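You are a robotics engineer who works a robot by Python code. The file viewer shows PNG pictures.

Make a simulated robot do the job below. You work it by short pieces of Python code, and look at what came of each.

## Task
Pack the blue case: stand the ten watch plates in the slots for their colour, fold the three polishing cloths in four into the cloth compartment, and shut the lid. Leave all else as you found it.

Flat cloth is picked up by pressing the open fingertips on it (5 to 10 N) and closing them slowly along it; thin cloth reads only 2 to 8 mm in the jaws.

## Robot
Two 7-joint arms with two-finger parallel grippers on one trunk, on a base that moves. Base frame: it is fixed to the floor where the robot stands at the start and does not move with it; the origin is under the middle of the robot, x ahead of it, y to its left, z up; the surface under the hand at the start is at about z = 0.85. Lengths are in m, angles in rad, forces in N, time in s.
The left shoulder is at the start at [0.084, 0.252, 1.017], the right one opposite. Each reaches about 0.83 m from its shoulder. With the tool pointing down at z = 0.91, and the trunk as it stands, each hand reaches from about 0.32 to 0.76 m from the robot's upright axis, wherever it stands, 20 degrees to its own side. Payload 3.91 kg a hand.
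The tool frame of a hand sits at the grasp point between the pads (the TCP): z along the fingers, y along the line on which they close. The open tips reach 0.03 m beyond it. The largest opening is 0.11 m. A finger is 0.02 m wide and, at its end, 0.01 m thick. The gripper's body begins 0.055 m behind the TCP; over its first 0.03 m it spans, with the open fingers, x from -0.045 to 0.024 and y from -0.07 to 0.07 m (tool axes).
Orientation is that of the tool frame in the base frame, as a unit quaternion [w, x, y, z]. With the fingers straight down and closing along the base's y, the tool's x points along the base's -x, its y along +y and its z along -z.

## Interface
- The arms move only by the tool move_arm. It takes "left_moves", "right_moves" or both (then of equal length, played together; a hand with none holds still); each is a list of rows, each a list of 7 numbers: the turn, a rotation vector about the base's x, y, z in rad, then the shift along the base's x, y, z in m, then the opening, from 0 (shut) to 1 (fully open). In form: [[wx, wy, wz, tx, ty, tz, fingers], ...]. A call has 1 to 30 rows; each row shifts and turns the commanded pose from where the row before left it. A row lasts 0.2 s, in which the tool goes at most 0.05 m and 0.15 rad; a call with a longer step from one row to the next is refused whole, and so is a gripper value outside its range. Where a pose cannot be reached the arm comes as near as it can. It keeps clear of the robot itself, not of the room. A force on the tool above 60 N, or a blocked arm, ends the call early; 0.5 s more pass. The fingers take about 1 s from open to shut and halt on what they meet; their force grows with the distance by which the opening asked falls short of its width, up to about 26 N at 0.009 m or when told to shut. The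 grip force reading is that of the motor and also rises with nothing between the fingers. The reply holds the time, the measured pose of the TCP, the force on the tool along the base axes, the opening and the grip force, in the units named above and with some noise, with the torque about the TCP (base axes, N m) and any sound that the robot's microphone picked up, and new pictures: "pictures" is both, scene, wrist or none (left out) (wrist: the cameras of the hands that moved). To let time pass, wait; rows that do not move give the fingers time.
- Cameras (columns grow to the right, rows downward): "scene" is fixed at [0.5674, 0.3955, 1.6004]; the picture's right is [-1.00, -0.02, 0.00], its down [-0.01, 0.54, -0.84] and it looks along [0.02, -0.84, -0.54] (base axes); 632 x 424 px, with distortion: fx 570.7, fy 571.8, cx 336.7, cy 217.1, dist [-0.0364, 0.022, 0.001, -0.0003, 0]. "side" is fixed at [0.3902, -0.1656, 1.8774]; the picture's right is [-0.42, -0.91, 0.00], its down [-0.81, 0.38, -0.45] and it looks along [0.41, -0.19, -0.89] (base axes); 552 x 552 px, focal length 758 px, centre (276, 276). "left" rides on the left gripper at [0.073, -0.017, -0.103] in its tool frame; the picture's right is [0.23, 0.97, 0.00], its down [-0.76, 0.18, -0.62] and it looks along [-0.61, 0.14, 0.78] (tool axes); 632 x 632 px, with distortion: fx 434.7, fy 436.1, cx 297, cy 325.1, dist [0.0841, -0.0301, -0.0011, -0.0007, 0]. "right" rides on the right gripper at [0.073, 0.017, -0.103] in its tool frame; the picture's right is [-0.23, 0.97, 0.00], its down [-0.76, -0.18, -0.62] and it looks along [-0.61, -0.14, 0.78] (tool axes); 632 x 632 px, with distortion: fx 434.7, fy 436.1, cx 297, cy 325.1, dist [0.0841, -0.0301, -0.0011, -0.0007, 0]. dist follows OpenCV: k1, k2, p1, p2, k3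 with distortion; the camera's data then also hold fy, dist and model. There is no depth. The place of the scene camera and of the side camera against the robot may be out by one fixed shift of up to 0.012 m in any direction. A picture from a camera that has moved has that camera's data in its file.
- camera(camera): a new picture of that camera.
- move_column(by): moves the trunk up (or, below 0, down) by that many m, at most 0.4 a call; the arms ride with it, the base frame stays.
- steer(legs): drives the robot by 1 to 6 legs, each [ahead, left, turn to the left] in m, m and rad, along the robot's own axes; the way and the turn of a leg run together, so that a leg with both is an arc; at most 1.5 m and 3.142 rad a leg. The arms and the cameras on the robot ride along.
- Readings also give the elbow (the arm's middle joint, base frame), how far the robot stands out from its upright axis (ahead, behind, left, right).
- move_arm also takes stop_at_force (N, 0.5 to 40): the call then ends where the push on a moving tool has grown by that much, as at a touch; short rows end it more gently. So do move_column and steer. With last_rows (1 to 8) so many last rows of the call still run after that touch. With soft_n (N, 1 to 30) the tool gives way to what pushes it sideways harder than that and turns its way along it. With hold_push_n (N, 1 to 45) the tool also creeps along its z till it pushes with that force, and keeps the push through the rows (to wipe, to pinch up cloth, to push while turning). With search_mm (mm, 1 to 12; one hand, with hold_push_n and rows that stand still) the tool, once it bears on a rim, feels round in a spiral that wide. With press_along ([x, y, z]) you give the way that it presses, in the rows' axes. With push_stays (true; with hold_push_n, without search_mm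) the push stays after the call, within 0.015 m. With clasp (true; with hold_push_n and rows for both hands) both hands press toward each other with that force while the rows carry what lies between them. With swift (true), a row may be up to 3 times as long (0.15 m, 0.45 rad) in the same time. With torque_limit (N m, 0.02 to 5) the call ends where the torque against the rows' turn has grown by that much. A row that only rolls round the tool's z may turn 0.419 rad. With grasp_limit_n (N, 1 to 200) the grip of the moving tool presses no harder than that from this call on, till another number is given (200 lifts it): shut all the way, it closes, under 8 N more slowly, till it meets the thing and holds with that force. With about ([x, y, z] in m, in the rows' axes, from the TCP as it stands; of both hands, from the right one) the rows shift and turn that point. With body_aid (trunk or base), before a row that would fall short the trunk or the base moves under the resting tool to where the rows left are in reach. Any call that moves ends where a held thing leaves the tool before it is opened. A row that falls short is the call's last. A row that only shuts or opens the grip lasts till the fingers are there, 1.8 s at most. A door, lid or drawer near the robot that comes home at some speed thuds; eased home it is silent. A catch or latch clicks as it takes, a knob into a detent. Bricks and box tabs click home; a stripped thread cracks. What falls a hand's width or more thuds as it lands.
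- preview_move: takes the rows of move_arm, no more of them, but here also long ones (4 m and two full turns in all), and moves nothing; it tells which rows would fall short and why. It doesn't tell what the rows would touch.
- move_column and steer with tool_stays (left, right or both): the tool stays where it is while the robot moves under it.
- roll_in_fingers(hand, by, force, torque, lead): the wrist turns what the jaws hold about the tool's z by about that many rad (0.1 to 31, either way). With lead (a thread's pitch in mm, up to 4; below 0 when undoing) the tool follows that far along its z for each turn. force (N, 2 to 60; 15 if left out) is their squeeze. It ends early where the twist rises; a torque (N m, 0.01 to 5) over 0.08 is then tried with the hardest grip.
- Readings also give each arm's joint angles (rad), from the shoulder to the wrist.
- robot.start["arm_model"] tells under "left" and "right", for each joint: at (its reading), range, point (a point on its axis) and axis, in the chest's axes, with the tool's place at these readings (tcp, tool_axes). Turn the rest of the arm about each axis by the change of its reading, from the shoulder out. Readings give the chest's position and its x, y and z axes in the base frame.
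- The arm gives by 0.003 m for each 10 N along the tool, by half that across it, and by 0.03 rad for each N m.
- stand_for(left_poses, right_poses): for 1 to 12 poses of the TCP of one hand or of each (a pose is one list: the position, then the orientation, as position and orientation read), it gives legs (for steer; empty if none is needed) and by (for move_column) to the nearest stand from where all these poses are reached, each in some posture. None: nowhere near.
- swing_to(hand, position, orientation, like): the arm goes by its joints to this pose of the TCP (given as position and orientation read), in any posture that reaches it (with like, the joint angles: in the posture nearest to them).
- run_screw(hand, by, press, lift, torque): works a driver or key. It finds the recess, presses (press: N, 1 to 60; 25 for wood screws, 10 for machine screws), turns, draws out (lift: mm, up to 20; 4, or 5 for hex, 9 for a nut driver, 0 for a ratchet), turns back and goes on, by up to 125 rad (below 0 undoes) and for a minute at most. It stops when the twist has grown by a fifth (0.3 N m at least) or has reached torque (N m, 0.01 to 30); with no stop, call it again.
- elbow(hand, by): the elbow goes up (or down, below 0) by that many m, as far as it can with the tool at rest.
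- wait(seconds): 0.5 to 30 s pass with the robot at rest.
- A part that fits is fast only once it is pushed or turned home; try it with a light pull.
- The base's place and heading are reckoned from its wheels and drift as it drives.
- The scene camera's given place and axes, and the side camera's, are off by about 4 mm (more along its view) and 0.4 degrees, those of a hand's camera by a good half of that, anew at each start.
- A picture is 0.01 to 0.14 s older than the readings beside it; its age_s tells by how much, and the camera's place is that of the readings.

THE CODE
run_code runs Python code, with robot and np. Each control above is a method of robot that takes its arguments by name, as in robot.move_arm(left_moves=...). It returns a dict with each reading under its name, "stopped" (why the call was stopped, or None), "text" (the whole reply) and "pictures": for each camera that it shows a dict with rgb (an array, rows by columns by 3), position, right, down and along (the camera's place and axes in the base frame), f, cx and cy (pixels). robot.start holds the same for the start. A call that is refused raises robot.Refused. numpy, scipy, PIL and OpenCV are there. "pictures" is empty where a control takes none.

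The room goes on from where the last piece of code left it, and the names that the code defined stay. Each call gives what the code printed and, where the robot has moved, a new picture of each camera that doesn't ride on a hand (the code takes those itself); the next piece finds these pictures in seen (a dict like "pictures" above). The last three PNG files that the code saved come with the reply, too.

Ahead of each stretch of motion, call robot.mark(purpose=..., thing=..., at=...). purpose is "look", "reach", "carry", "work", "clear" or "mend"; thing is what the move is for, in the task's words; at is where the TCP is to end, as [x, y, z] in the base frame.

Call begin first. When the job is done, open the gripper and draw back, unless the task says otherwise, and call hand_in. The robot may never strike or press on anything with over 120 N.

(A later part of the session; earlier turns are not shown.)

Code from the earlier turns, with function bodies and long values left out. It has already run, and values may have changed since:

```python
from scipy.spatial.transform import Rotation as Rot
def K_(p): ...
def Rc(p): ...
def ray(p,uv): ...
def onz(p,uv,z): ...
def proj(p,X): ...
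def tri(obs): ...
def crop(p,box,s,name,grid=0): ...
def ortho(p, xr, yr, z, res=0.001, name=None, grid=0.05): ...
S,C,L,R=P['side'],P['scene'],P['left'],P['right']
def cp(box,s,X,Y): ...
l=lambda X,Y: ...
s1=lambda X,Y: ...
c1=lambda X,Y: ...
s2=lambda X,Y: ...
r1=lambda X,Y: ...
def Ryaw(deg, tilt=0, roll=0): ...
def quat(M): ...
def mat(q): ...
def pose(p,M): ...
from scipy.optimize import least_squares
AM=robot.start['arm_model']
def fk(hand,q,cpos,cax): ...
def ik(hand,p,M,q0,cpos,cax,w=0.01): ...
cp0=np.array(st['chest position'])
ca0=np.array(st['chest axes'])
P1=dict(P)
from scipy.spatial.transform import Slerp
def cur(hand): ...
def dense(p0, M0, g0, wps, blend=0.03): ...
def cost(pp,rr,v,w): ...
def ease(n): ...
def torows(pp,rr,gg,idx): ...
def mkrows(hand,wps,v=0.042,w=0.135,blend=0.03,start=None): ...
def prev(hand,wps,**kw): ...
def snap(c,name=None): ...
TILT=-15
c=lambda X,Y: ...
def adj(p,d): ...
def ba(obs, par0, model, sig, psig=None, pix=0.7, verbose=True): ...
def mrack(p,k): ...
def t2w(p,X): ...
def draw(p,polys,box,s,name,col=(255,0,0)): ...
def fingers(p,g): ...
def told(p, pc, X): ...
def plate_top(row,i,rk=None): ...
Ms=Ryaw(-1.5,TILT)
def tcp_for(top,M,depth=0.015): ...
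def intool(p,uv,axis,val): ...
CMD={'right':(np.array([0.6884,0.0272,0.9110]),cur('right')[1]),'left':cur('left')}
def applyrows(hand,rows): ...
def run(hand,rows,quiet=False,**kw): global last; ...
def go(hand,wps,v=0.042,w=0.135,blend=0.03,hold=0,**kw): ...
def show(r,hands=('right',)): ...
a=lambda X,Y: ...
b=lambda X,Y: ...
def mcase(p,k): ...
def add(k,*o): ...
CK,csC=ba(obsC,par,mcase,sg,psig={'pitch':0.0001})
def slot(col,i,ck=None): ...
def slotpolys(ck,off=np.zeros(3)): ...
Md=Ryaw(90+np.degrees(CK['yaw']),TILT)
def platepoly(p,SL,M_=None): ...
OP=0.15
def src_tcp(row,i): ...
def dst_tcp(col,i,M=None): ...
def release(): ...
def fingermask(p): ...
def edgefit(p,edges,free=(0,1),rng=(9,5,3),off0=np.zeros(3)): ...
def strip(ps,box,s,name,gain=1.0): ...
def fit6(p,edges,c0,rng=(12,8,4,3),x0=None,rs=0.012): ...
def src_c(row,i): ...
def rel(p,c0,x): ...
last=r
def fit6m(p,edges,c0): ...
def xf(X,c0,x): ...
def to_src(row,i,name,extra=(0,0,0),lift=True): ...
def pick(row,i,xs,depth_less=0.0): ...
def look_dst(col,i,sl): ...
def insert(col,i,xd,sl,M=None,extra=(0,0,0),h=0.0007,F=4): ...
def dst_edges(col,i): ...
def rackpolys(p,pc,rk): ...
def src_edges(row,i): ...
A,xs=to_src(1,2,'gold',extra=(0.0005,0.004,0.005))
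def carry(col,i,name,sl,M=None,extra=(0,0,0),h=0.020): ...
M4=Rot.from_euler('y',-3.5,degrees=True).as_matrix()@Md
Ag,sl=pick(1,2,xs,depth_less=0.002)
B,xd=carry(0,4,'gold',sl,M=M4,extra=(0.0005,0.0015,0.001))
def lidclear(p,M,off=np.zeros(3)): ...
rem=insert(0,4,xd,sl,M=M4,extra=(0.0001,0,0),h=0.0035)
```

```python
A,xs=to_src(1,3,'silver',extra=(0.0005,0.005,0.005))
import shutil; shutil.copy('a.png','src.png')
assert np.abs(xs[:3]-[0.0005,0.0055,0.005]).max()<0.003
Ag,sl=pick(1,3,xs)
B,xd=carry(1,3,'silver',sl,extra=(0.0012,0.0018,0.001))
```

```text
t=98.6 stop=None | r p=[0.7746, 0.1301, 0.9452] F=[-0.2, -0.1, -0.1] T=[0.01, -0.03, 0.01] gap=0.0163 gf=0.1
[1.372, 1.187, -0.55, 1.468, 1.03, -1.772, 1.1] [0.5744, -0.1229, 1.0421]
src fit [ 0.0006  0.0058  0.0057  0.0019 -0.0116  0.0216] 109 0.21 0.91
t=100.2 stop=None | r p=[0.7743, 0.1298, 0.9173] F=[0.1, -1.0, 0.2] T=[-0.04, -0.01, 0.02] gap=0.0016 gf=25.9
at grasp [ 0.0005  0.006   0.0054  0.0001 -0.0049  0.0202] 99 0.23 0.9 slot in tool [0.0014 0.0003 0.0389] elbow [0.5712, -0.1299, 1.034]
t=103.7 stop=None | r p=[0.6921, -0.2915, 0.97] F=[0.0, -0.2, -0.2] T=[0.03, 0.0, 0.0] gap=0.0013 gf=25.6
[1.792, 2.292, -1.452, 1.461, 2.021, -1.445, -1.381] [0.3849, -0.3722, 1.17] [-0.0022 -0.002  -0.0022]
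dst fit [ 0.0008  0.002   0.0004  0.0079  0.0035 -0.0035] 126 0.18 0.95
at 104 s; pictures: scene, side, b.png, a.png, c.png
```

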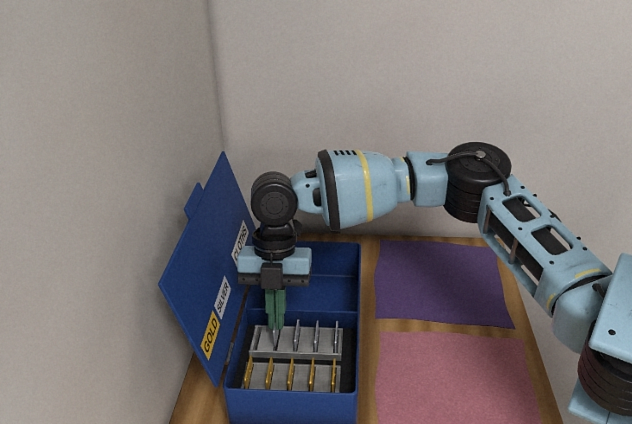

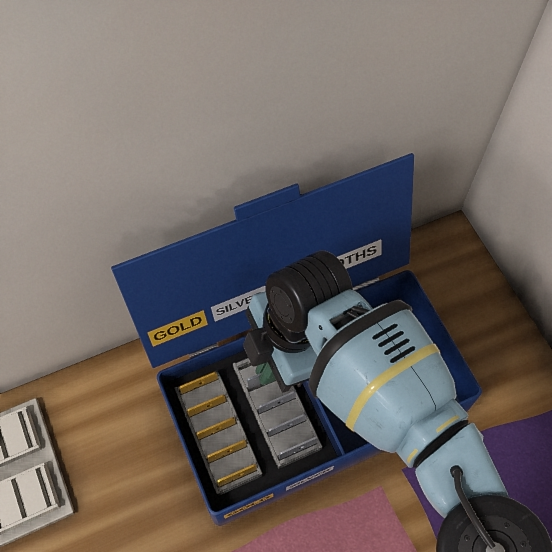

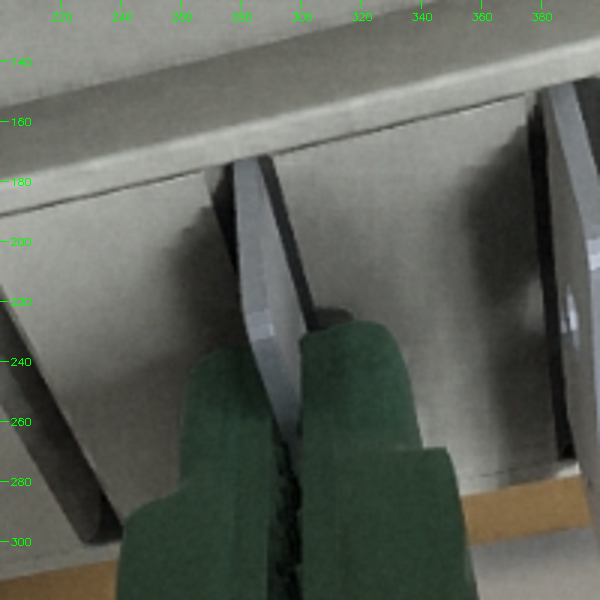

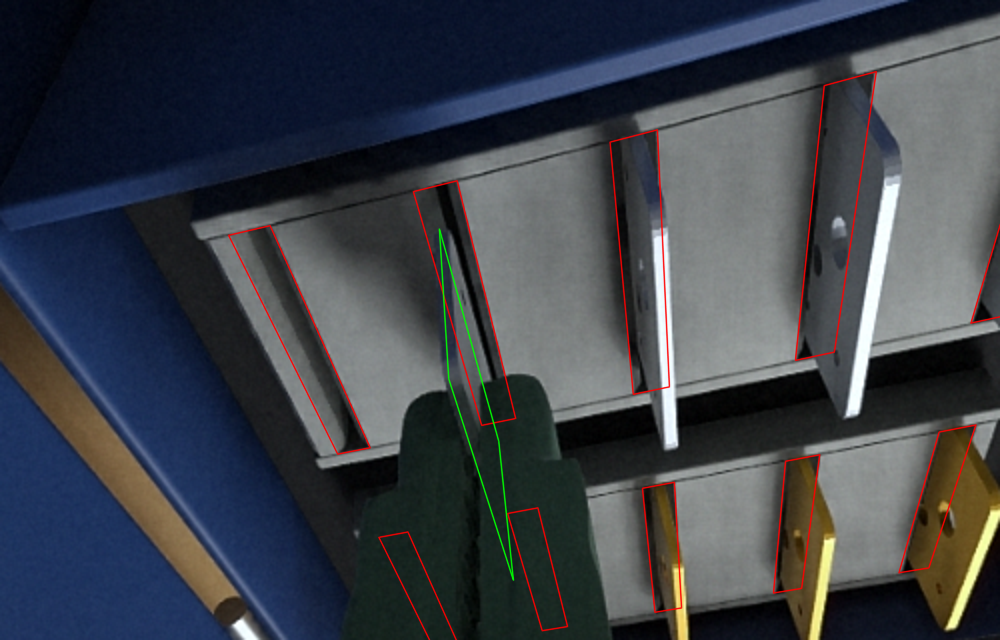

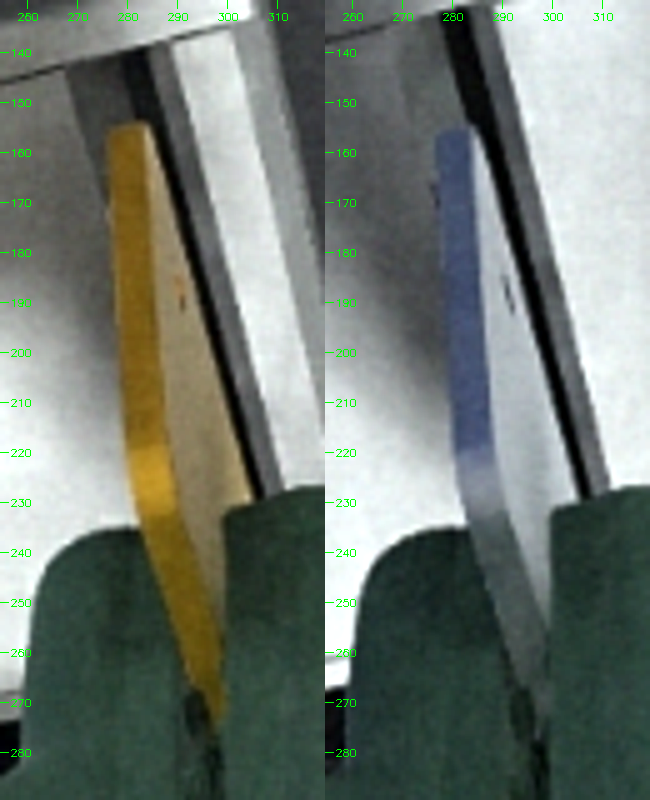

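```python
rem=insert(1,3,xd,sl,extra=(0.0002,-0.0008,0.0004))
assert rem<0.003
release()
A,xs=to_src(1,4,'silver',extra=(0.0005,0.006,0.0055))
assert np.abs(xs[:3]-[0.0005,0.0065,0.006]).max()<0.003
Ag,sl=pick(1,4,xs,depth_less=0.002)
B,xd=carry(1,4,'silver',sl,M=M4,extra=(0.001,0.0012,0.001))
print(lidclear(*cur('right'),xd[:3]))
```

```text
t=105.2 stop=None | r p=[0.6924, -0.2914, 0.9505] F=[0.1, -0.2, -0.4] T=[0.03, 0.0, 0.01] gap=0.0013 gf=26.0
above seat 0.0017 [ 0.6924 -0.2931  0.9488]
t=109.4 stop=None | r p=[0.7749, 0.164, 0.9466] F=[-0.1, 0.0, -0.1] T=[-0.01, -0.01, 0.0] gap=0.0163 gf=0.0
[1.48, 1.087, -0.611, 1.386, 0.967, -1.803, 1.094] [0.5761, -0.0881, 1.036]
src fit [-0.0002  0.0071  0.0072  0.0078 -0.0221  0.0273] 76 0.03 0.87
t=110.9 stop=None | r p=[0.7747, 0.1645, 0.9217] F=[-0.2, -0.8, 0.0] T=[0.0, -0.02, 0.03] gap=0.0016 gf=25.8
at grasp [-0.0001  0.0078  0.0064  0.0044 -0.0161  0.0259] 69 0.03 0.84 slot in tool [0.0024 0.0004 0.0417] elbow [0.574, -0.094, 1.0277]
t=114.5 stop=None | r p=[0.7201, -0.292, 0.9732] F=[-0.2, -0.2, -0.2] T=[0.02, -0.03, 0.0] gap=0.0013 gf=26.1
[1.794, 2.236, -1.431, 1.375, 2.009, -1.421, -1.412] [0.401, -0.3648, 1.165] [ 0.0017  0.0037 -0.0038]
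dst fit [ 0.001   0.0025  0.0009  0.0094  0.0063 -0.0003] 103 0.03 0.97
[0.0103 0.0144]
at 114 s; pictures: scene, side, b.png, a.png, c.png
```

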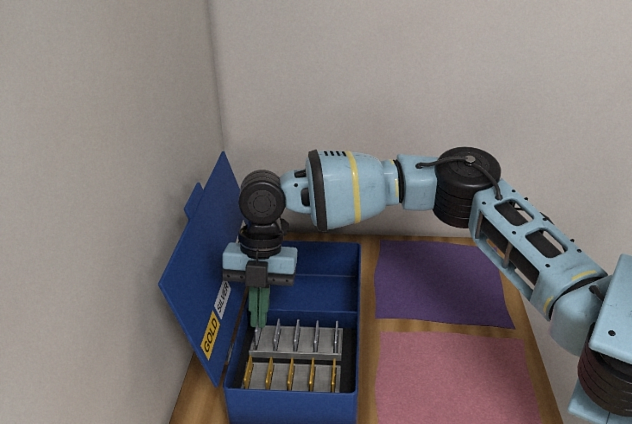

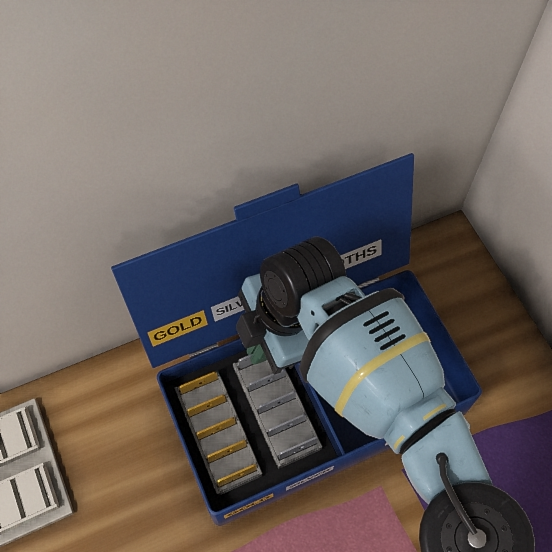

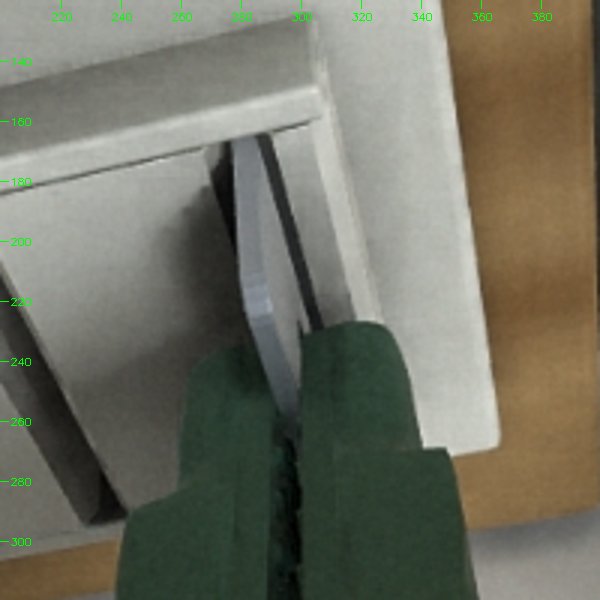

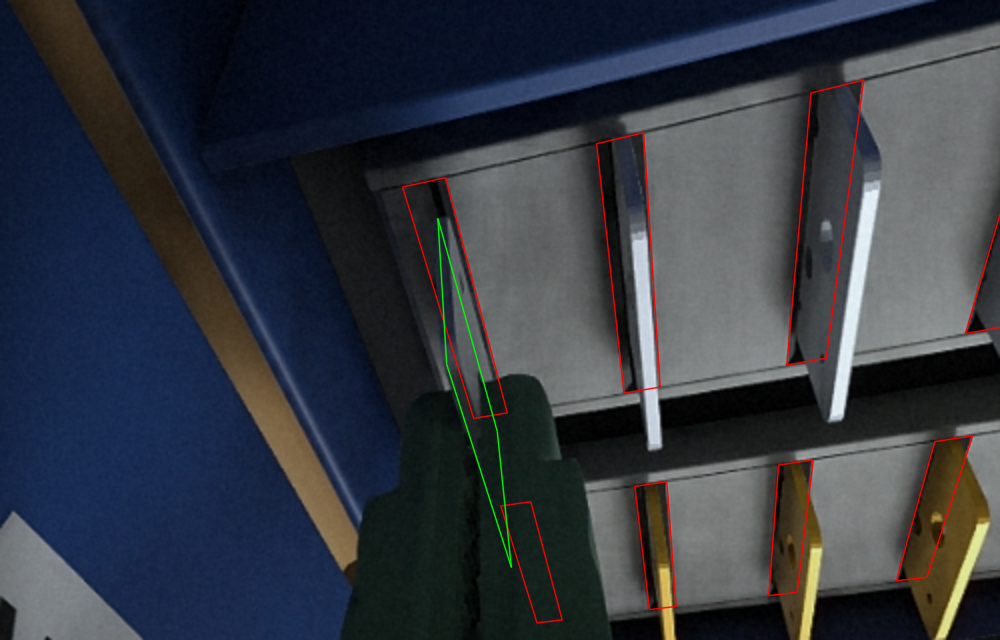

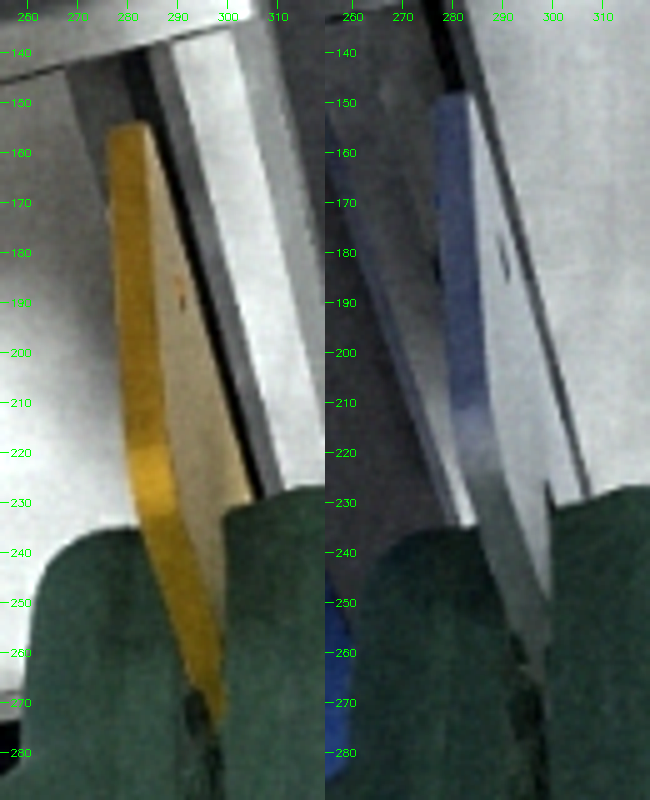

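```python
rem=insert(1,4,xd,sl,M=M4,extra=(0.0004,-0.0005,0),h=0.003)
if rem<0.007:
    release()
    Bj=snap('right'); crop(Bj,(200,120,560,340),3,'b.png',20)
```

```text
t=115.8 stop=None | r p=[0.7226, -0.2914, 0.956] F=[0.6, -0.1, -0.1] T=[0.03, -0.04, 0.01] gap=0.0013 gf=26.4
above seat 0.0043 [ 0.7232 -0.2925  0.9517]
at 117 s; pictures: scene, side, c.png, b.png
```

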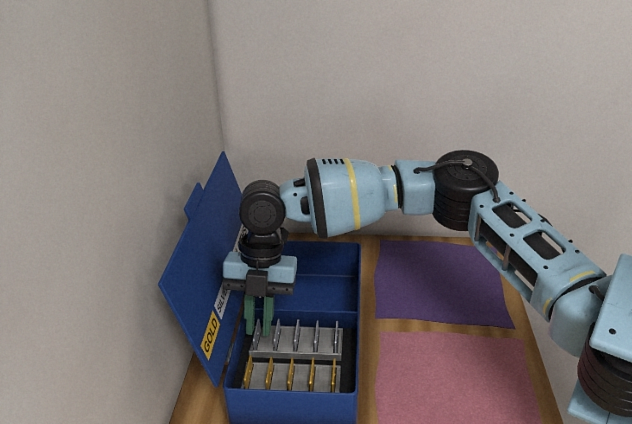

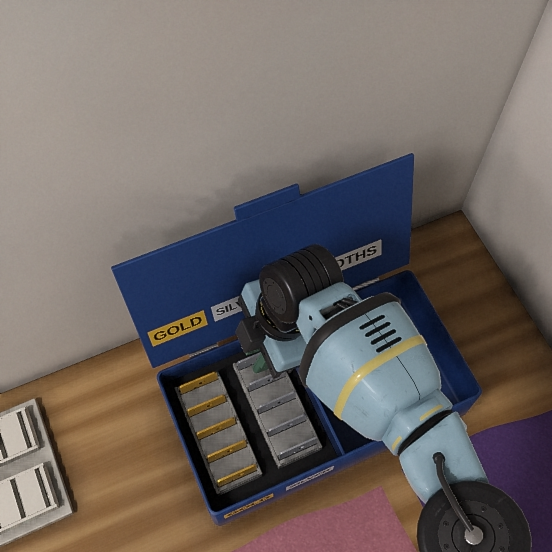

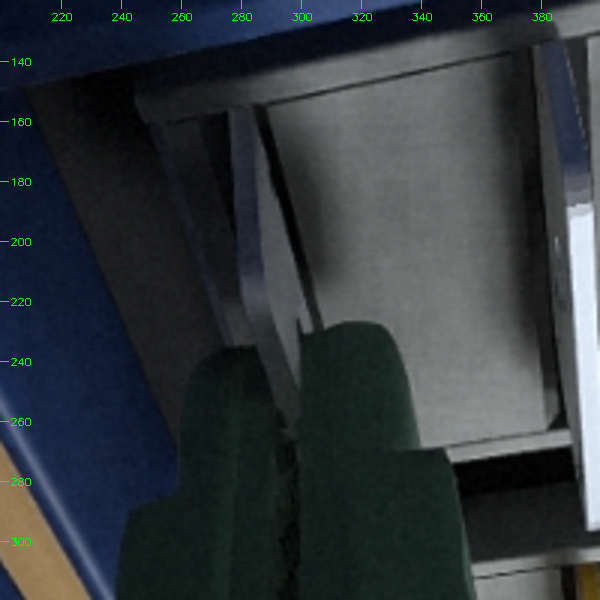

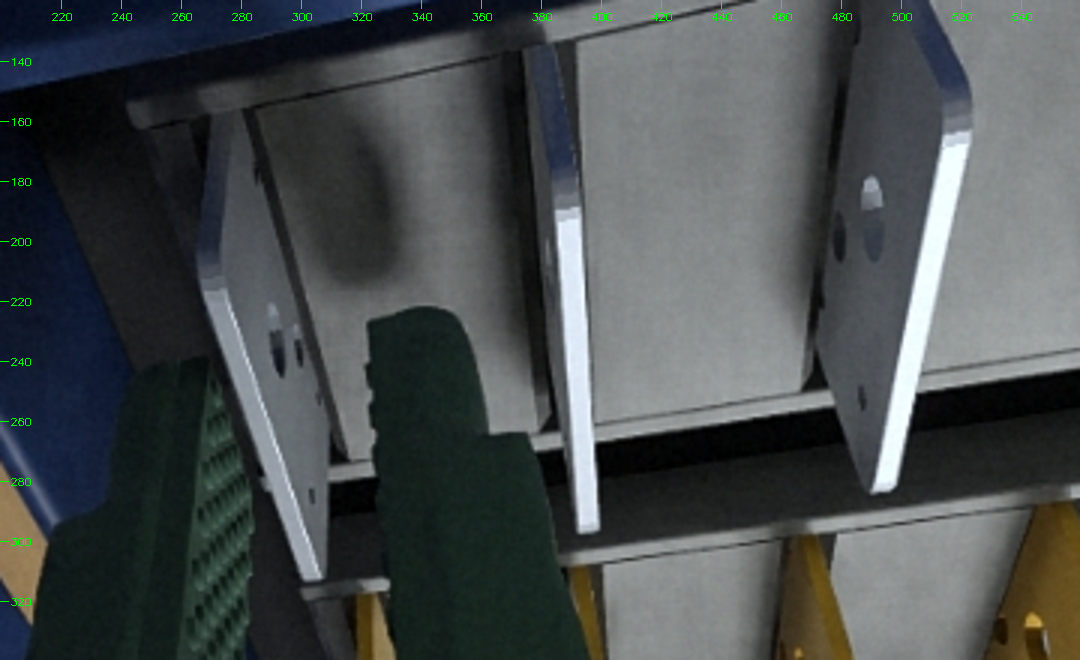

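```python
Cn=snap('scene')
Cc=csC[id(C)]; Cc={**Cc,'rgb':Cn['rgb']}
ortho(Cc,(0.18,0.6),(-0.75,-0.1),0.852,0.0007,'a.png')
p=dict(P1['right']); ortho(p,(0.18,0.6),(-0.15,0.3),0.852,0.0007,'b.png')
def cornerposes(yc,xn=0.28,xf=0.505):
    Lp=[pose((xn,yc+0.11,0.88),Ryaw(-90)),pose((xf,yc+0.11,0.89),Ryaw(-90)),pose((0.39,yc+0.11,1.0),Ryaw(-90))]
    Rp=[pose((xn,yc-0.11,0.88),Ryaw(90)),pose((xf,yc-0.11,0.89),Ryaw(90)),pose((0.39,yc-0.11,1.0),Ryaw(90))]
    return Lp,Rp
comp=[pose((0.65,-0.49,1.03),Ryaw(0,-15)),pose((0.65,-0.38,0.90),Ryaw(0,-15))]
for nm,ycs in[('beige',[0.05]),('pink',[-0.245]),('both',[0.05,-0.245])]:
    Lp=sum([cornerposes(y)[0] for y in ycs],[]);Rp=sum([cornerposes(y)[1] for y in ycs],[])
    print(nm,robot.stand_for(left_poses=Lp,right_poses=Rp+comp)['text'])
```

```text
beige legs: [[-0.075, -0.15, 0.0], [0.0, 0.0, -0.524]]
by: 0.0
pink legs: [[-0.15, -0.15, 0.0], [0.0, 0.0, -1.047]]
by: 0.1
both legs: [[-0.15, -0.15, 0.0], [0.0, 0.0, -1.047]]
by: 0.1
at 117 s; pictures: scene, side, a.png, b.png
```

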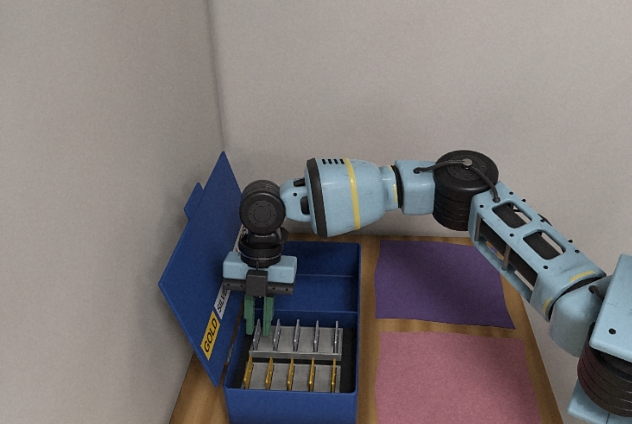

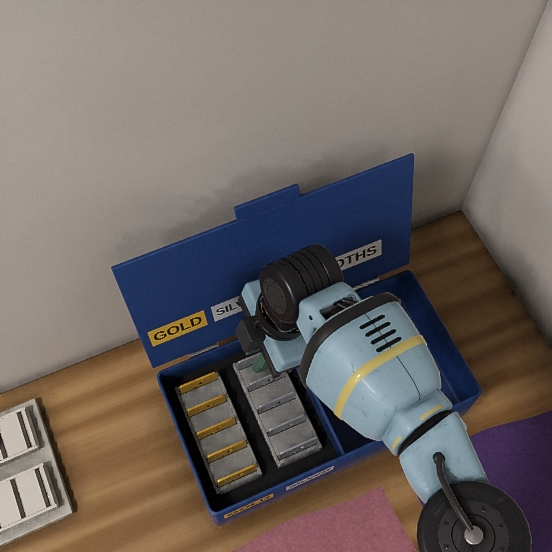

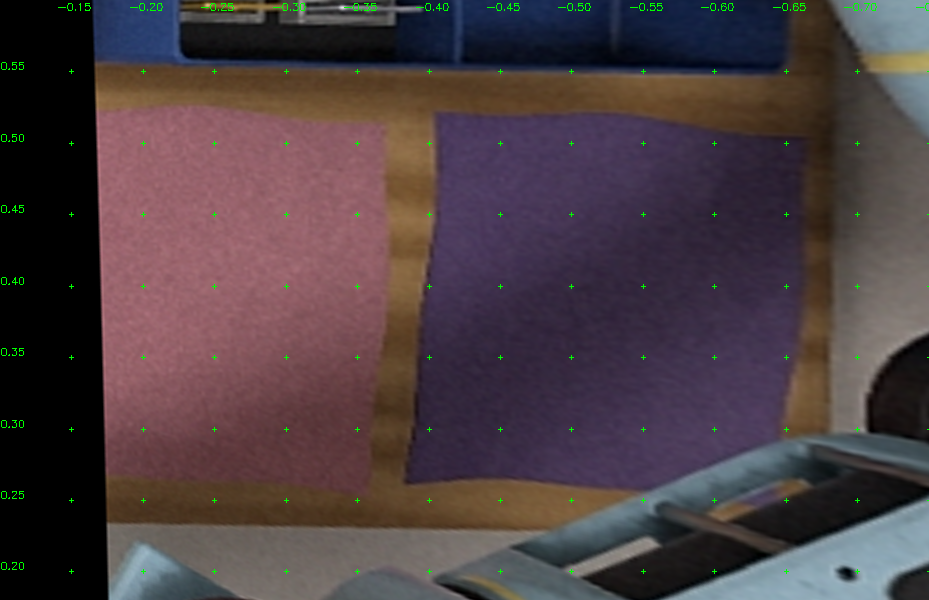

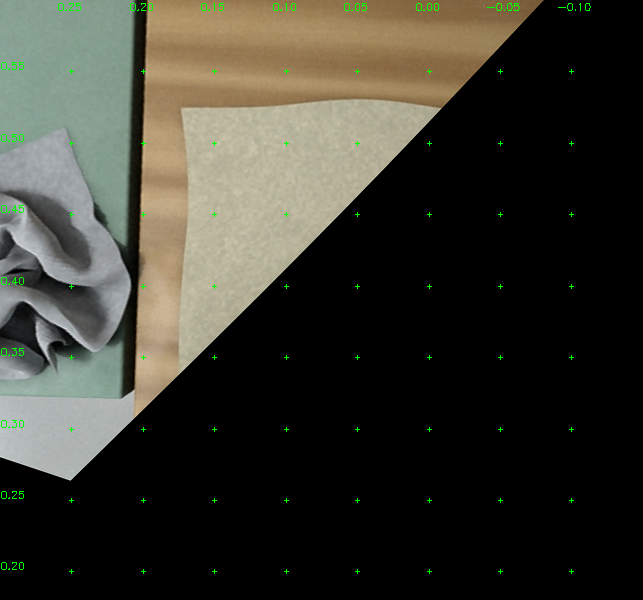

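```python
def as_here(ps,bx,by,bh):
    x,y,h=last['robot x, y, heading']; Z=Rot.from_euler('z',h-bh).as_matrix()
    return [pose(Z@(np.array(p[:3])-[bx,by,0])+[x,y,0],Z@mat(p[3:])) for p in ps]
def cornerposes(yc,xn=0.28,xf=0.505,t=0):
    ML,MR=Ryaw(-90,t),Ryaw(90,t)
    Lp=[pose((xn,yc+0.11,0.88),ML),pose((xf,yc+0.11,0.89),ML),pose((0.39,yc+0.11,1.0),ML)]
    Rp=[pose((xn,yc-0.11,0.88),MR),pose((xf,yc-0.11,0.89),MR),pose((0.39,yc-0.11,1.0),MR)]
    return Lp,Rp
for bx,by,bh in [(0,0,0),(-0.05,0,0),(0,-0.08,0),(-0.05,-0.08,0),(0,0,-0.35),(0,-0.05,-0.2),(-0.05,-0.05,-0.2),(0.0,-0.12,0)]:
    out=[]
    for yc in(0.05,-0.245):
        Lp,Rp=cornerposes(yc,t=-10)
        out.append(robot.stand_for(left_poses=as_here(Lp,bx,by,bh),right_poses=as_here(Rp,bx,by,bh))['text'].replace('\n',' '))
    out.append(robot.stand_for(right_poses=as_here(comp,bx,by,bh))['text'].replace('\n',' '))
    print((bx,by,bh),out)
```

```text
(0, 0, 0) ['legs: [] by: 0.1', 'legs: [[0.0, 0.0, -0.262]] by: 0.0', 'legs: [[0.0, 0.0, 0.524]] by: 0.0']
(-0.05, 0, 0) ['legs: [] by: 0.0', 'legs: [[0.075, 0.075, 0.0], [0.0, 0.0, -0.262]] by: -0.1', 'legs: [[0.375, 0.225, 0.0]] by: 0.0']
(0, -0.08, 0) ['legs: [[0.0, 0.0, 0.262]] by: 0.0', 'legs: [[0.0, 0.0, -0.262]] by: 0.0', 'legs: [[0.0, 0.0, 0.262]] by: 0.0']
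(-0.05, -0.08, 0) ['legs: [[0.0, 0.075, 0.0]] by: 0.0', 'legs: [[0.075, 0.075, 0.0], [0.0, 0.0, -0.262]] by: 0.0', 'legs: [[0.075, 0.075, 0.0], [0.0, 0.0, 0.262]] by: 0.0']
(0, 0, -0.35) ['legs: [[-0.075, 0.075, 0.0], [0.0, 0.0, 0.262]] by: 0.0', 'legs: [[0.075, 0.075, 0.0]] by: 0.0', 'legs: [[0.075, 0.075, 0.0], [0.0, 0.0, 0.524]] by: 0.0']
(0, -0.05, -0.2) ['legs: [[0.0, 0.0, 0.262]] by: 0.1', 'legs: [] by: 0.0', 'legs: [[0.075, 0.075, 0.0], [0.0, 0.0, 0.262]] by: 0.0']
(-0.05, -0.05, -0.2) ['legs: [[0.0, 0.0, 0.262]] by: 0.0', 'legs: [[0.075, 0.075, 0.0]] by: 0.0', 'legs: [[0.075, 0.075, 0.0], [0.0, 0.0, 0.524]] by: 0.0']
(0.0, -0.12, 0) ['legs: [[0.0, 0.0, 0.262]] by: 0.0', 'legs: [[0.0, 0.0, -0.262]] by: 0.0', 'legs: [[0.0, 0.0, 0.262]] by: 0.0']
at 117 s; pictures: scene, side
```

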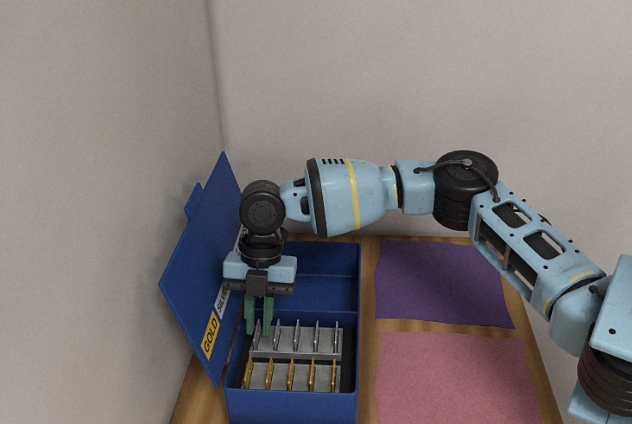

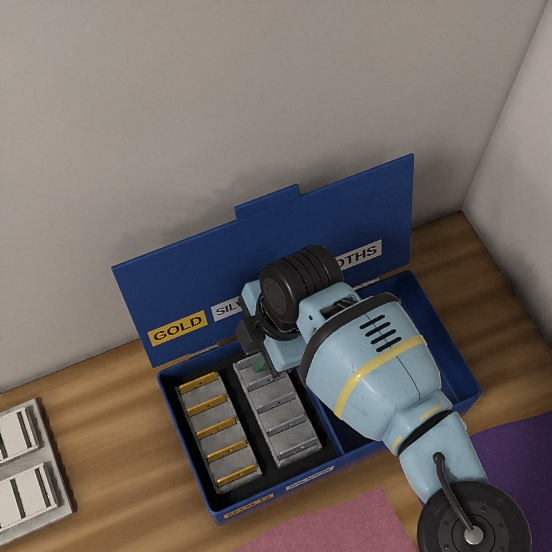

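```python
def chest(bx,by,bh,col=0.1):
    ahead=np.interp(col,[0,.1,.2],[.0707,.0505,.028]); z=np.interp(col,[0,.1,.2],[1.0286,1.1205,1.21]); pit=np.interp(col,[0,.1,.2],[.607,.5055,.39])
    Z=Rot.from_euler('z',bh).as_matrix(); A_=(Z@Rot.from_euler('y',pit).as_matrix()).T
    return np.array([bx,by,0])+Z@[ahead,0,z],A_
def ik2(hand,p,M,q0,cpos,cax,w=0.02,wl=0.02):
    lo,hi=np.array(AM[hand]['range']).T
    q0=np.clip(q0,lo+.011,hi-.011)
    def f(q):
        a,b,_=fk(hand,q,cpos,cax)
        return np.r_[(a-p)*20,Rot.from_matrix(b@M.T).as_rotvec()*4,w*(q-q0),wl*np.maximum(0,0.3-np.minimum(q-lo,hi-q))*3]
    s=least_squares(f,q0,bounds=(lo+.01,hi-.01),max_nfev=40)
    return s.x,np.linalg.norm(s.fun[:3])/20,np.min(np.minimum(s.x-lo,hi-s.x)),int(np.argmin(np.minimum(s.x-lo,hi-s.x)))
def sim(hand,ps,q,ch,v=False):
    worst=(0,9,0);ey=[];ez=[]
    for p in ps:
        q,e,m,j=ik2(hand,np.array(p[:3]),mat(p[3:]),q,*ch); pts=fk(hand,q,*ch)[2]
        ey.append(pts[3][1]);ez.append(pts[3][2]); worst=(max(worst[0],e),min(worst[1],m),j if m<worst[1] else worst[2])
        if v: print(np.round(p[:3],3),q.round(2),round(e,4),pts[3].round(2))
    return 'err %.3f margin %.2f(j%d) ey %.2f..%.2f ez %.2f..%.2f'%(*worst,min(ey),max(ey),min(ez),max(ez))
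qL=np.array(last['left_joint angles']);qR=np.array([0.784,2.389,0.387,1.777,2.532,-1.826,0.442]); qLm=np.array([0.784,2.389,-0.387,1.777,-2.532,-1.826,-0.442])
print(fk('left',qLm,cp0,ca0)[0], AM['left']['range'])
for st_ in [(0,-0.05,0),(-0.04,-0.05,0),(0,-0.05,-0.15),(0,-0.1,0)]:
    ch=chest(*st_)
    for yc in(0.05,-0.245):
        Lp,Rp=cornerposes(yc,t=-10)
        pre=lambda P_:[pose(np.array(P_[0][:3])+[0.05,0,0.15],mat(P_[0][3:])),P_[0],P_[2],P_[1]]
        print(st_,yc,'L',sim('left',pre(Lp),qL,ch),'| R',sim('right',pre(Rp),qR,ch))
    print('   comp',sim('right',comp,qR,ch))
```

```text
[0.3391 0.3629 1.1822] [[-1.15192, 2.96706], [-0.40143, 2.56563], [-2.56563, 2.56563], [0.03491, 2.51327], [-2.86234, 2.86234], [-2.00713, 2.00713], [-3.00197, 3.00197]]
(0, -0.05, 0) 0.05 L err 0.022 margin 0.01(j3) ey 0.42..0.48 ez 1.17..1.22 | R err 0.049 margin 0.01(j1) ey -0.46..-0.46 ez 1.08..1.21
(0, -0.05, 0) -0.245 L err 0.000 margin 0.41(j1) ey 0.18..0.21 ez 1.10..1.21 | R err 0.014 margin 0.01(j3) ey -0.63..-0.54 ez 1.14..1.24
   comp err 0.000 margin 0.10(j1) ey -0.50..-0.49 ez 1.19..1.25
(-0.04, -0.05, 0) 0.05 L err 0.002 margin 0.01(j3) ey 0.41..0.49 ez 1.11..1.17 | R err 0.058 margin 0.01(j0) ey -0.46..-0.46 ez 1.09..1.20
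(-0.04, -0.05, 0) -0.245 L err 0.000 margin 0.39(j1) ey 0.17..0.21 ez 1.10..1.20 | R err 0.000 margin 0.05(j3) ey -0.62..-0.53 ez 1.19..1.26
   comp err 0.000 margin 0.02(j1) ey -0.48..-0.47 ez 1.16..1.22
(0, -0.05, -0.15) 0.05 L err 0.041 margin 0.01(j3) ey 0.43..0.48 ez 1.16..1.18 | R err 0.094 margin 0.01(j0) ey -0.51..-0.51 ez 1.08..1.21
(0, -0.05, -0.15) -0.245 L err 0.000 margin 0.31(j3) ey 0.16..0.20 ez 1.10..1.21 | R err 0.000 margin 0.03(j3) ey -0.61..-0.54 ez 1.18..1.29
   comp err 0.013 margin 0.01(j1) ey -0.51..-0.51 ez 1.10..1.16
(0, -0.1, 0) 0.05 L err 0.020 margin 0.01(j3) ey 0.40..0.46 ez 1.15..1.19 | R err 0.078 margin 0.01(j0) ey -0.51..-0.51 ez 1.08..1.21
(0, -0.1, 0) -0.245 L err 0.000 margin 0.27(j3) ey 0.18..0.21 ez 1.10..1.20 | R err 0.021 margin 0.01(j3) ey -0.64..-0.58 ez 1.21..1.28
   comp err 0.000 margin 0.04(j1) ey -0.54..-0.52 ez 1.18..1.26
at 117 s; pictures: none, as the robot has not moved
```

```python
def interp_poses(ps,step=0.06,rs=0.3):
    out=[ps[0]]
    for a_,b_ in zip(ps[:-1],ps[1:]):
        Ra,Rb=Rot.from_matrix(mat(a_[3:])),Rot.from_matrix(mat(b_[3:]))
        n=int(np.ceil(max(np.linalg.norm(np.subtract(a_[:3],b_[:3]))/step,(Rb*Ra.inv()).magnitude()/rs,1)))
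        sl_=Slerp([0,1],Rot.concatenate([Ra,Rb]))
        for k in range(1,n+1): out.append(pose(np.array(a_[:3])*(1-k/n)+np.array(b_[:3])*k/n,sl_(k/n).as_matrix()))
    return out
def sim(hand,ps,q,ch,v=False):
    worst=(0,9,0);ey=[];ez=[]
    for p in interp_poses(ps):
        q,e,m,j=ik2(hand,np.array(p[:3]),mat(p[3:]),q,*ch); pts=fk(hand,q,*ch)[2]
        ey.append(pts[3][1]);ez.append(pts[3][2]); worst=(max(worst[0],e),min(worst[1],m),j if m<worst[1] else worst[2])
        if v: print(np.round(p[:3],3),q.round(2),round(e,4),pts[3].round(2))
    return 'err %.3f margin %.2f(j%d) ey %.2f..%.2f ez %.2f..%.2f'%(*worst,min(ey),max(ey),min(ez),max(ez)),q
for st_ in [(-0.08,0.05,0),(-0.08,0.1,0),(-0.08,0.03,0.2),(-0.05,0.0,0.35),(-0.1,0.0,0.2)]:
    q=np.array(last['right_joint angles']); H=pose((0.48,-0.14,1.04),Ryaw(90,-10))
    s0,q=sim('right',[pose(cur('right')[0],cur('right')[1]),H],q,chest(0,0,1.024))
    for k in np.linspace(0,1,8)[1:]:
        s1_,q=sim('right',[H],q,chest(st_[0]*k,st_[1]*k,1.024+(st_[2]-1.024)*k))
    ch=chest(*st_); Lp,Rp=cornerposes(0.05,t=-10)
    sR,q2=sim('right',[H,Rp[0],Rp[2],Rp[1]],q,ch)
    pl,Ml,_=fk('left',qL,*ch)
    sL,q3=sim('left',[pose(pl,Ml),pose(np.array(Lp[0][:3])+[0.02,0,0.1],mat(Lp[0][3:])),Lp[0],Lp[2],Lp[1]],qL,ch)
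    print(st_,'\n  ',s0,'|',s1_,q.round(2),'\n   R',sR,q2.round(2),'\n   L',sL,q3.round(2))
```

```text
(-0.08, 0.05, 0) 
   err 0.000 margin 0.07(j3) ey -0.40..-0.37 ez 1.10..1.17 | err 0.000 margin 0.29(j5) ey -0.38..-0.38 ez 1.14..1.14 [ 2.16  0.65 -1.35  1.52  1.74 -1.71 -0.67] 
   R err 0.000 margin 0.20(j3) ey -0.41..-0.32 ez 1.06..1.14 [ 1.94  0.46 -1.46  1.39  1.55 -1.46 -0.64] 
   L err 0.000 margin 0.01(j5) ey 0.27..0.50 ez 1.10..1.35 [ 2.05  0.46 -1.63  1.39  1.66 -1.36 -0.65]
(-0.08, 0.1, 0) 
   err 0.000 margin 0.07(j3) ey -0.40..-0.37 ez 1.10..1.17 | err 0.000 margin 0.29(j5) ey -0.36..-0.36 ez 1.14..1.14 [ 2.17  0.76 -1.37  1.52  1.75 -1.72 -0.77] 
   R err 0.000 margin 0.16(j3) ey -0.40..-0.31 ez 1.07..1.14 [ 1.95  0.57 -1.48  1.44  1.58 -1.45 -0.72] 
   L err 0.000 margin 0.01(j5) ey 0.32..0.50 ez 1.10..1.35 [ 2.05  0.33 -1.64  1.32  1.67 -1.35 -0.59]
(-0.08, 0.03, 0.2) 
   err 0.000 margin 0.07(j3) ey -0.40..-0.37 ez 1.10..1.17 | err 0.000 margin 0.28(j5) ey -0.41..-0.41 ez 1.13..1.13 [ 2.14  0.94 -1.31  1.74  1.76 -1.72 -0.53] 
   R err 0.000 margin 0.05(j3) ey -0.42..-0.35 ez 1.06..1.14 [ 1.92  0.74 -1.44  1.63  1.54 -1.44 -0.49] 
   L err 0.000 margin 0.01(j5) ey 0.30..0.49 ez 1.10..1.35 [ 2.04  0.16 -1.62  1.1   1.7  -1.39 -0.85]
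(-0.05, 0.0, 0.35) 
   err 0.000 margin 0.07(j3) ey -0.40..-0.37 ez 1.10..1.17 | err 0.000 margin 0.27(j5) ey -0.43..-0.43 ez 1.12..1.12 [ 2.09  1.15 -1.22  1.99  1.79 -1.73 -0.34] 
   R err 0.021 margin 0.01(j3) ey -0.44..-0.37 ez 1.00..1.13 [ 1.69  0.92 -1.17  1.89  1.43 -1.55 -0.31] 
   L err 0.000 margin 0.01(j5) ey 0.30..0.48 ez 1.10..1.35 [ 2.03  0.04 -1.61  1.06  1.69 -1.41 -0.92]
(-0.1, 0.0, 0.2) 
   err 0.000 margin 0.07(j3) ey -0.40..-0.37 ez 1.10..1.17 | err 0.000 margin 0.29(j5) ey -0.41..-0.41 ez 1.14..1.14 [ 2.15  0.83 -1.32  1.64  1.73 -1.72 -0.53] 
   R err 0.000 margin 0.16(j3) ey -0.42..-0.35 ez 1.06..1.14 [ 1.92  0.63 -1.44  1.5   1.53 -1.45 -0.52] 
   L err 0.000 margin 0.01(j5) ey 0.27..0.48 ez 1.10..1.35 [ 2.04  0.15 -1.62  0.98  1.71 -1.4  -0.96]
at 117 s; pictures: none, as the robot has not moved
```

```python
qR2=np.array([1.94,0.46,-1.46,1.39,1.55,-1.46,-0.64]);qL2=np.array([2.05,0.46,-1.63,1.39,1.66,-1.36,-0.65])
ch2=chest(-0.08,0.05,0)
# second fold by the left hand, pick by the right
print(sim('left',[pose(*fk('left',qL2,*ch2)[:2]),pose((0.46,0.165,0.88),Ryaw(0)),pose((0.46,0.05,0.98),Ryaw(0)),pose((0.46,-0.07,0.9),Ryaw(0))],qL2,ch2))
s_,q=sim('right',[pose(*fk('right',qR2,*ch2)[:2]),pose((0.46,-0.065,0.88),Ryaw(0)),pose((0.46,0.05,0.98),Ryaw(0)),pose((0.46,0.165,0.9),Ryaw(0)),pose((0.46,0.06,0.88),Ryaw(0)),pose((0.46,0.05,1.1),Ryaw(0))],qR2,ch2);print(s_,q)
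for st_ in [(-0.04,-0.06,0),(-0.02,-0.06,0),(-0.06,-0.06,0),(-0.04,-0.03,-0.1)]:
    ch=chest(*st_); s_,q1=sim('right',[pose(*fk('right',q,*ch)[:2]),pose((0.55,-0.3,1.12),Ryaw(0,-15))]+comp+[pose((0.65,-0.4,1.02),Ryaw(0,-15))],q,ch); print(st_,'comp',s_,q1.round(2))
    Lp,Rp=cornerposes(-0.245,t=-10)
    s_,q2=sim('right',[pose((0.65,-0.4,1.02),Ryaw(0,-15)),pose((0.35,-0.355,1.0),Ryaw(90,-10)),Rp[0],Rp[2],Rp[1]],q1,ch);print('   R',s_,q2.round(2))
    print('   L',*sim('left',[pose(*fk('left',qL2,*ch)[:2]),Lp[0],Lp[2],Lp[1]],qL2,ch))
    print('   purple',*sim('right',[pose((0.65,-0.4,1.02),Ryaw(0,-15)),pose((0.39,-0.43,0.95),Ryaw(0)),pose((0.39,-0.43,0.88),Ryaw(0)),pose((0.39,-0.14,0.88),Ryaw(0))],q1,ch))
```

```text
('err 0.000 margin 0.17(j1) ey 0.20..0.43 ez 1.10..1.16', array([ 2.0836, -0.2327, -1.6663,  0.9107,  1.636 , -1.4984,  1.1408]))
err 0.000 margin 0.19(j1) ey -0.33..-0.10 ez 1.07..1.22 [ 2.4212  0.1051 -1.5409  1.1871  1.8682 -1.7568  1.1152]
(-0.04, -0.06, 0) comp err 0.000 margin 0.28(j5) ey -0.52..-0.32 ez 1.11..1.23 [ 2.29  0.64 -1.68  1.03  1.61 -1.43  0.39]
   R err 0.000 margin 0.04(j3) ey -0.64..-0.49 ez 1.11..1.17 [ 2.09  0.93 -1.69  1.62  1.71 -1.35 -0.9 ]
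   L err 0.000 margin 0.43(j1) ey 0.17..0.31 ez 1.09..1.15 [ 2.0164  0.0259 -1.5873  1.2059  1.5883 -1.3713 -0.3973]
   purple err 0.000 margin 0.39(j3) ey -0.62..-0.44 ez 1.12..1.17 [ 2.1254  0.4811 -1.7522  1.9761  1.5482 -1.408   1.493 ]
(-0.02, -0.06, 0) comp err 0.000 margin 0.28(j5) ey -0.54..-0.32 ez 1.12..1.23 [ 2.3   0.71 -1.68  1.17  1.6  -1.44  0.45]
   R err 0.006 margin 0.01(j3) ey -0.64..-0.51 ez 1.10..1.17 [ 2.06  0.98 -1.64  1.72  1.68 -1.37 -0.85]
   L err 0.000 margin 0.44(j3) ey 0.18..0.32 ez 1.09..1.15 [ 2.0139  0.0556 -1.5868  1.3092  1.5704 -1.3701 -0.3221]
   purple err 0.000 margin 0.31(j3) ey -0.63..-0.44 ez 1.12..1.17 [ 2.1222  0.4906 -1.7498  2.0467  1.5346 -1.4126  1.5554]
(-0.06, -0.06, 0) comp err 0.000 margin 0.28(j5) ey -0.50..-0.32 ez 1.11..1.23 [ 2.27  0.56 -1.68  0.86  1.62 -1.43  0.31]
   R err 0.000 margin 0.10(j3) ey -0.63..-0.46 ez 1.11..1.17 [ 2.08  0.88 -1.68  1.53  1.72 -1.36 -0.94]
   L err 0.000 margin 0.39(j1) ey 0.16..0.31 ez 1.09..1.15 [ 2.0178 -0.0107 -1.5867  1.0907  1.6057 -1.3748 -0.4774]
   purple err 0.000 margin 0.43(j5) ey -0.62..-0.44 ez 1.12..1.17 [ 2.1272  0.4683 -1.7539  1.9028  1.5616 -1.4048  1.4312]
(-0.04, -0.03, -0.1) comp err 0.000 margin 0.28(j5) ey -0.48..-0.32 ez 1.11..1.23 [ 2.26  0.45 -1.65  0.77  1.63 -1.43  0.22]
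   R err 0.000 margin 0.15(j3) ey -0.61..-0.44 ez 1.10..1.16 [ 2.06  0.8  -1.65  1.48  1.72 -1.39 -1.01]
   L err 0.000 margin 0.49(j3) ey 0.18..0.30 ez 1.09..1.15 [ 2.0179  0.094  -1.5884  1.2601  1.5752 -1.3646 -0.3096]
   purple err 0.000 margin 0.44(j5) ey -0.60..-0.43 ez 1.12..1.16 [ 2.1179  0.4369 -1.7424  1.9204  1.5535 -1.4134  1.3817]
at 117 s; pictures: none, as the robot has not moved
```

```python
MR=Ryaw(90,-10);ML=Ryaw(-90,-10)
p,M=CMD['right']; ax=M@Ms.T@[0,0,1.]
robot.mark(purpose='clear',thing='watch plate',at=[0.46,-0.13,1.04])
go('right',[(p+ax*0.03,M,OP),(np.array([0.695,p[1],1.02]),M,OP),(np.array([0.46,-0.13,1.04]),MR,0.36)],blend=0.02)
H1=snap('right','r.png'); Cn=snap('scene'); crop(Cn,(215,300,375,424),7,'c.png',10)
def leg_to(bx,by,bh,gain=1.0):
    x,y,h=last['robot x, y, heading']; th=bh-h
    d=Rot.from_euler('z',-h-th/2).as_matrix()[:2,:2]@[bx-x,by-y]
    if abs(th)>1e-3: d=d*(th/2)/np.sin(th/2)
    return [float(d[0]),float(d[1]),float(th*gain)]
lg=leg_to(-0.08,0.05,0.0,1.02);print(lg)
robot.mark(purpose='reach',thing='beige polishing cloth',at=[0.46,-0.13,1.04])
r=robot.steer(legs=[lg],tool_stays='right'); last=r; print(r['text'])
CMD['right']=cur('right');CMD['left']=cur('left')
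HL=snap('left','l.png')
```

```text
t=119.3 stop=None | r p=[0.4604, -0.1291, 1.0417] F=[-0.1, 0.0, -0.1] T=[0.01, -0.02, 0.0] gap=0.0381 gf=0.0
[-0.047807487946026565, 0.08536815784438169, -1.04448]
time: 119.7
left_position: [0.24, 0.3604, 1.3094]
left_orientation: [-0.001, -0.493, 0.87, -0.004]
left_contact_force: [0.1, 0.1, -0.2]
left_wrist_torque: [-0.02, 0.01, 0.01]
left_finger_gap: 0.1101
left_grip_force: 0.1
left_joint angles: [2.876, -0.014, -1.538, 0.949, 2.269, -2.011, 1.145]
left_elbow: [-0.031, 0.3688, 1.3501]
right_position: [0.4603, -0.1291, 1.0417]
right_orientation: [0.062, -0.704, 0.705, 0.063]
right_contact_force: [-0.1, 0.0, -0.2]
right_wrist_torque: [0.0, -0.02, 0.0]
right_finger_gap: 0.0381
right_grip_force: 0.0
right_joint angles: [2.107, 2.527, -1.052, 2.51, 2.089, -1.744, -0.471]
right_elbow: [0.3011, -0.4018, 1.1179]
trunk travel left (down, up): [-0.376, 0.139]
robot x, y, heading: [-0.0002, 0.0012, 1.024]
stands out: [0.48, 0.3, 0.31, 0.55]
chest position: [0.0266, 0.0438, 1.1208]
chest axes: [[0.453, 0.749, -0.4835], [-0.8557, 0.5175, 0.0], [0.2502, 0.4138, 0.8753]]
cut short: leg 1
at 120 s; pictures: scene, side, r.png, c.png, l.png
```

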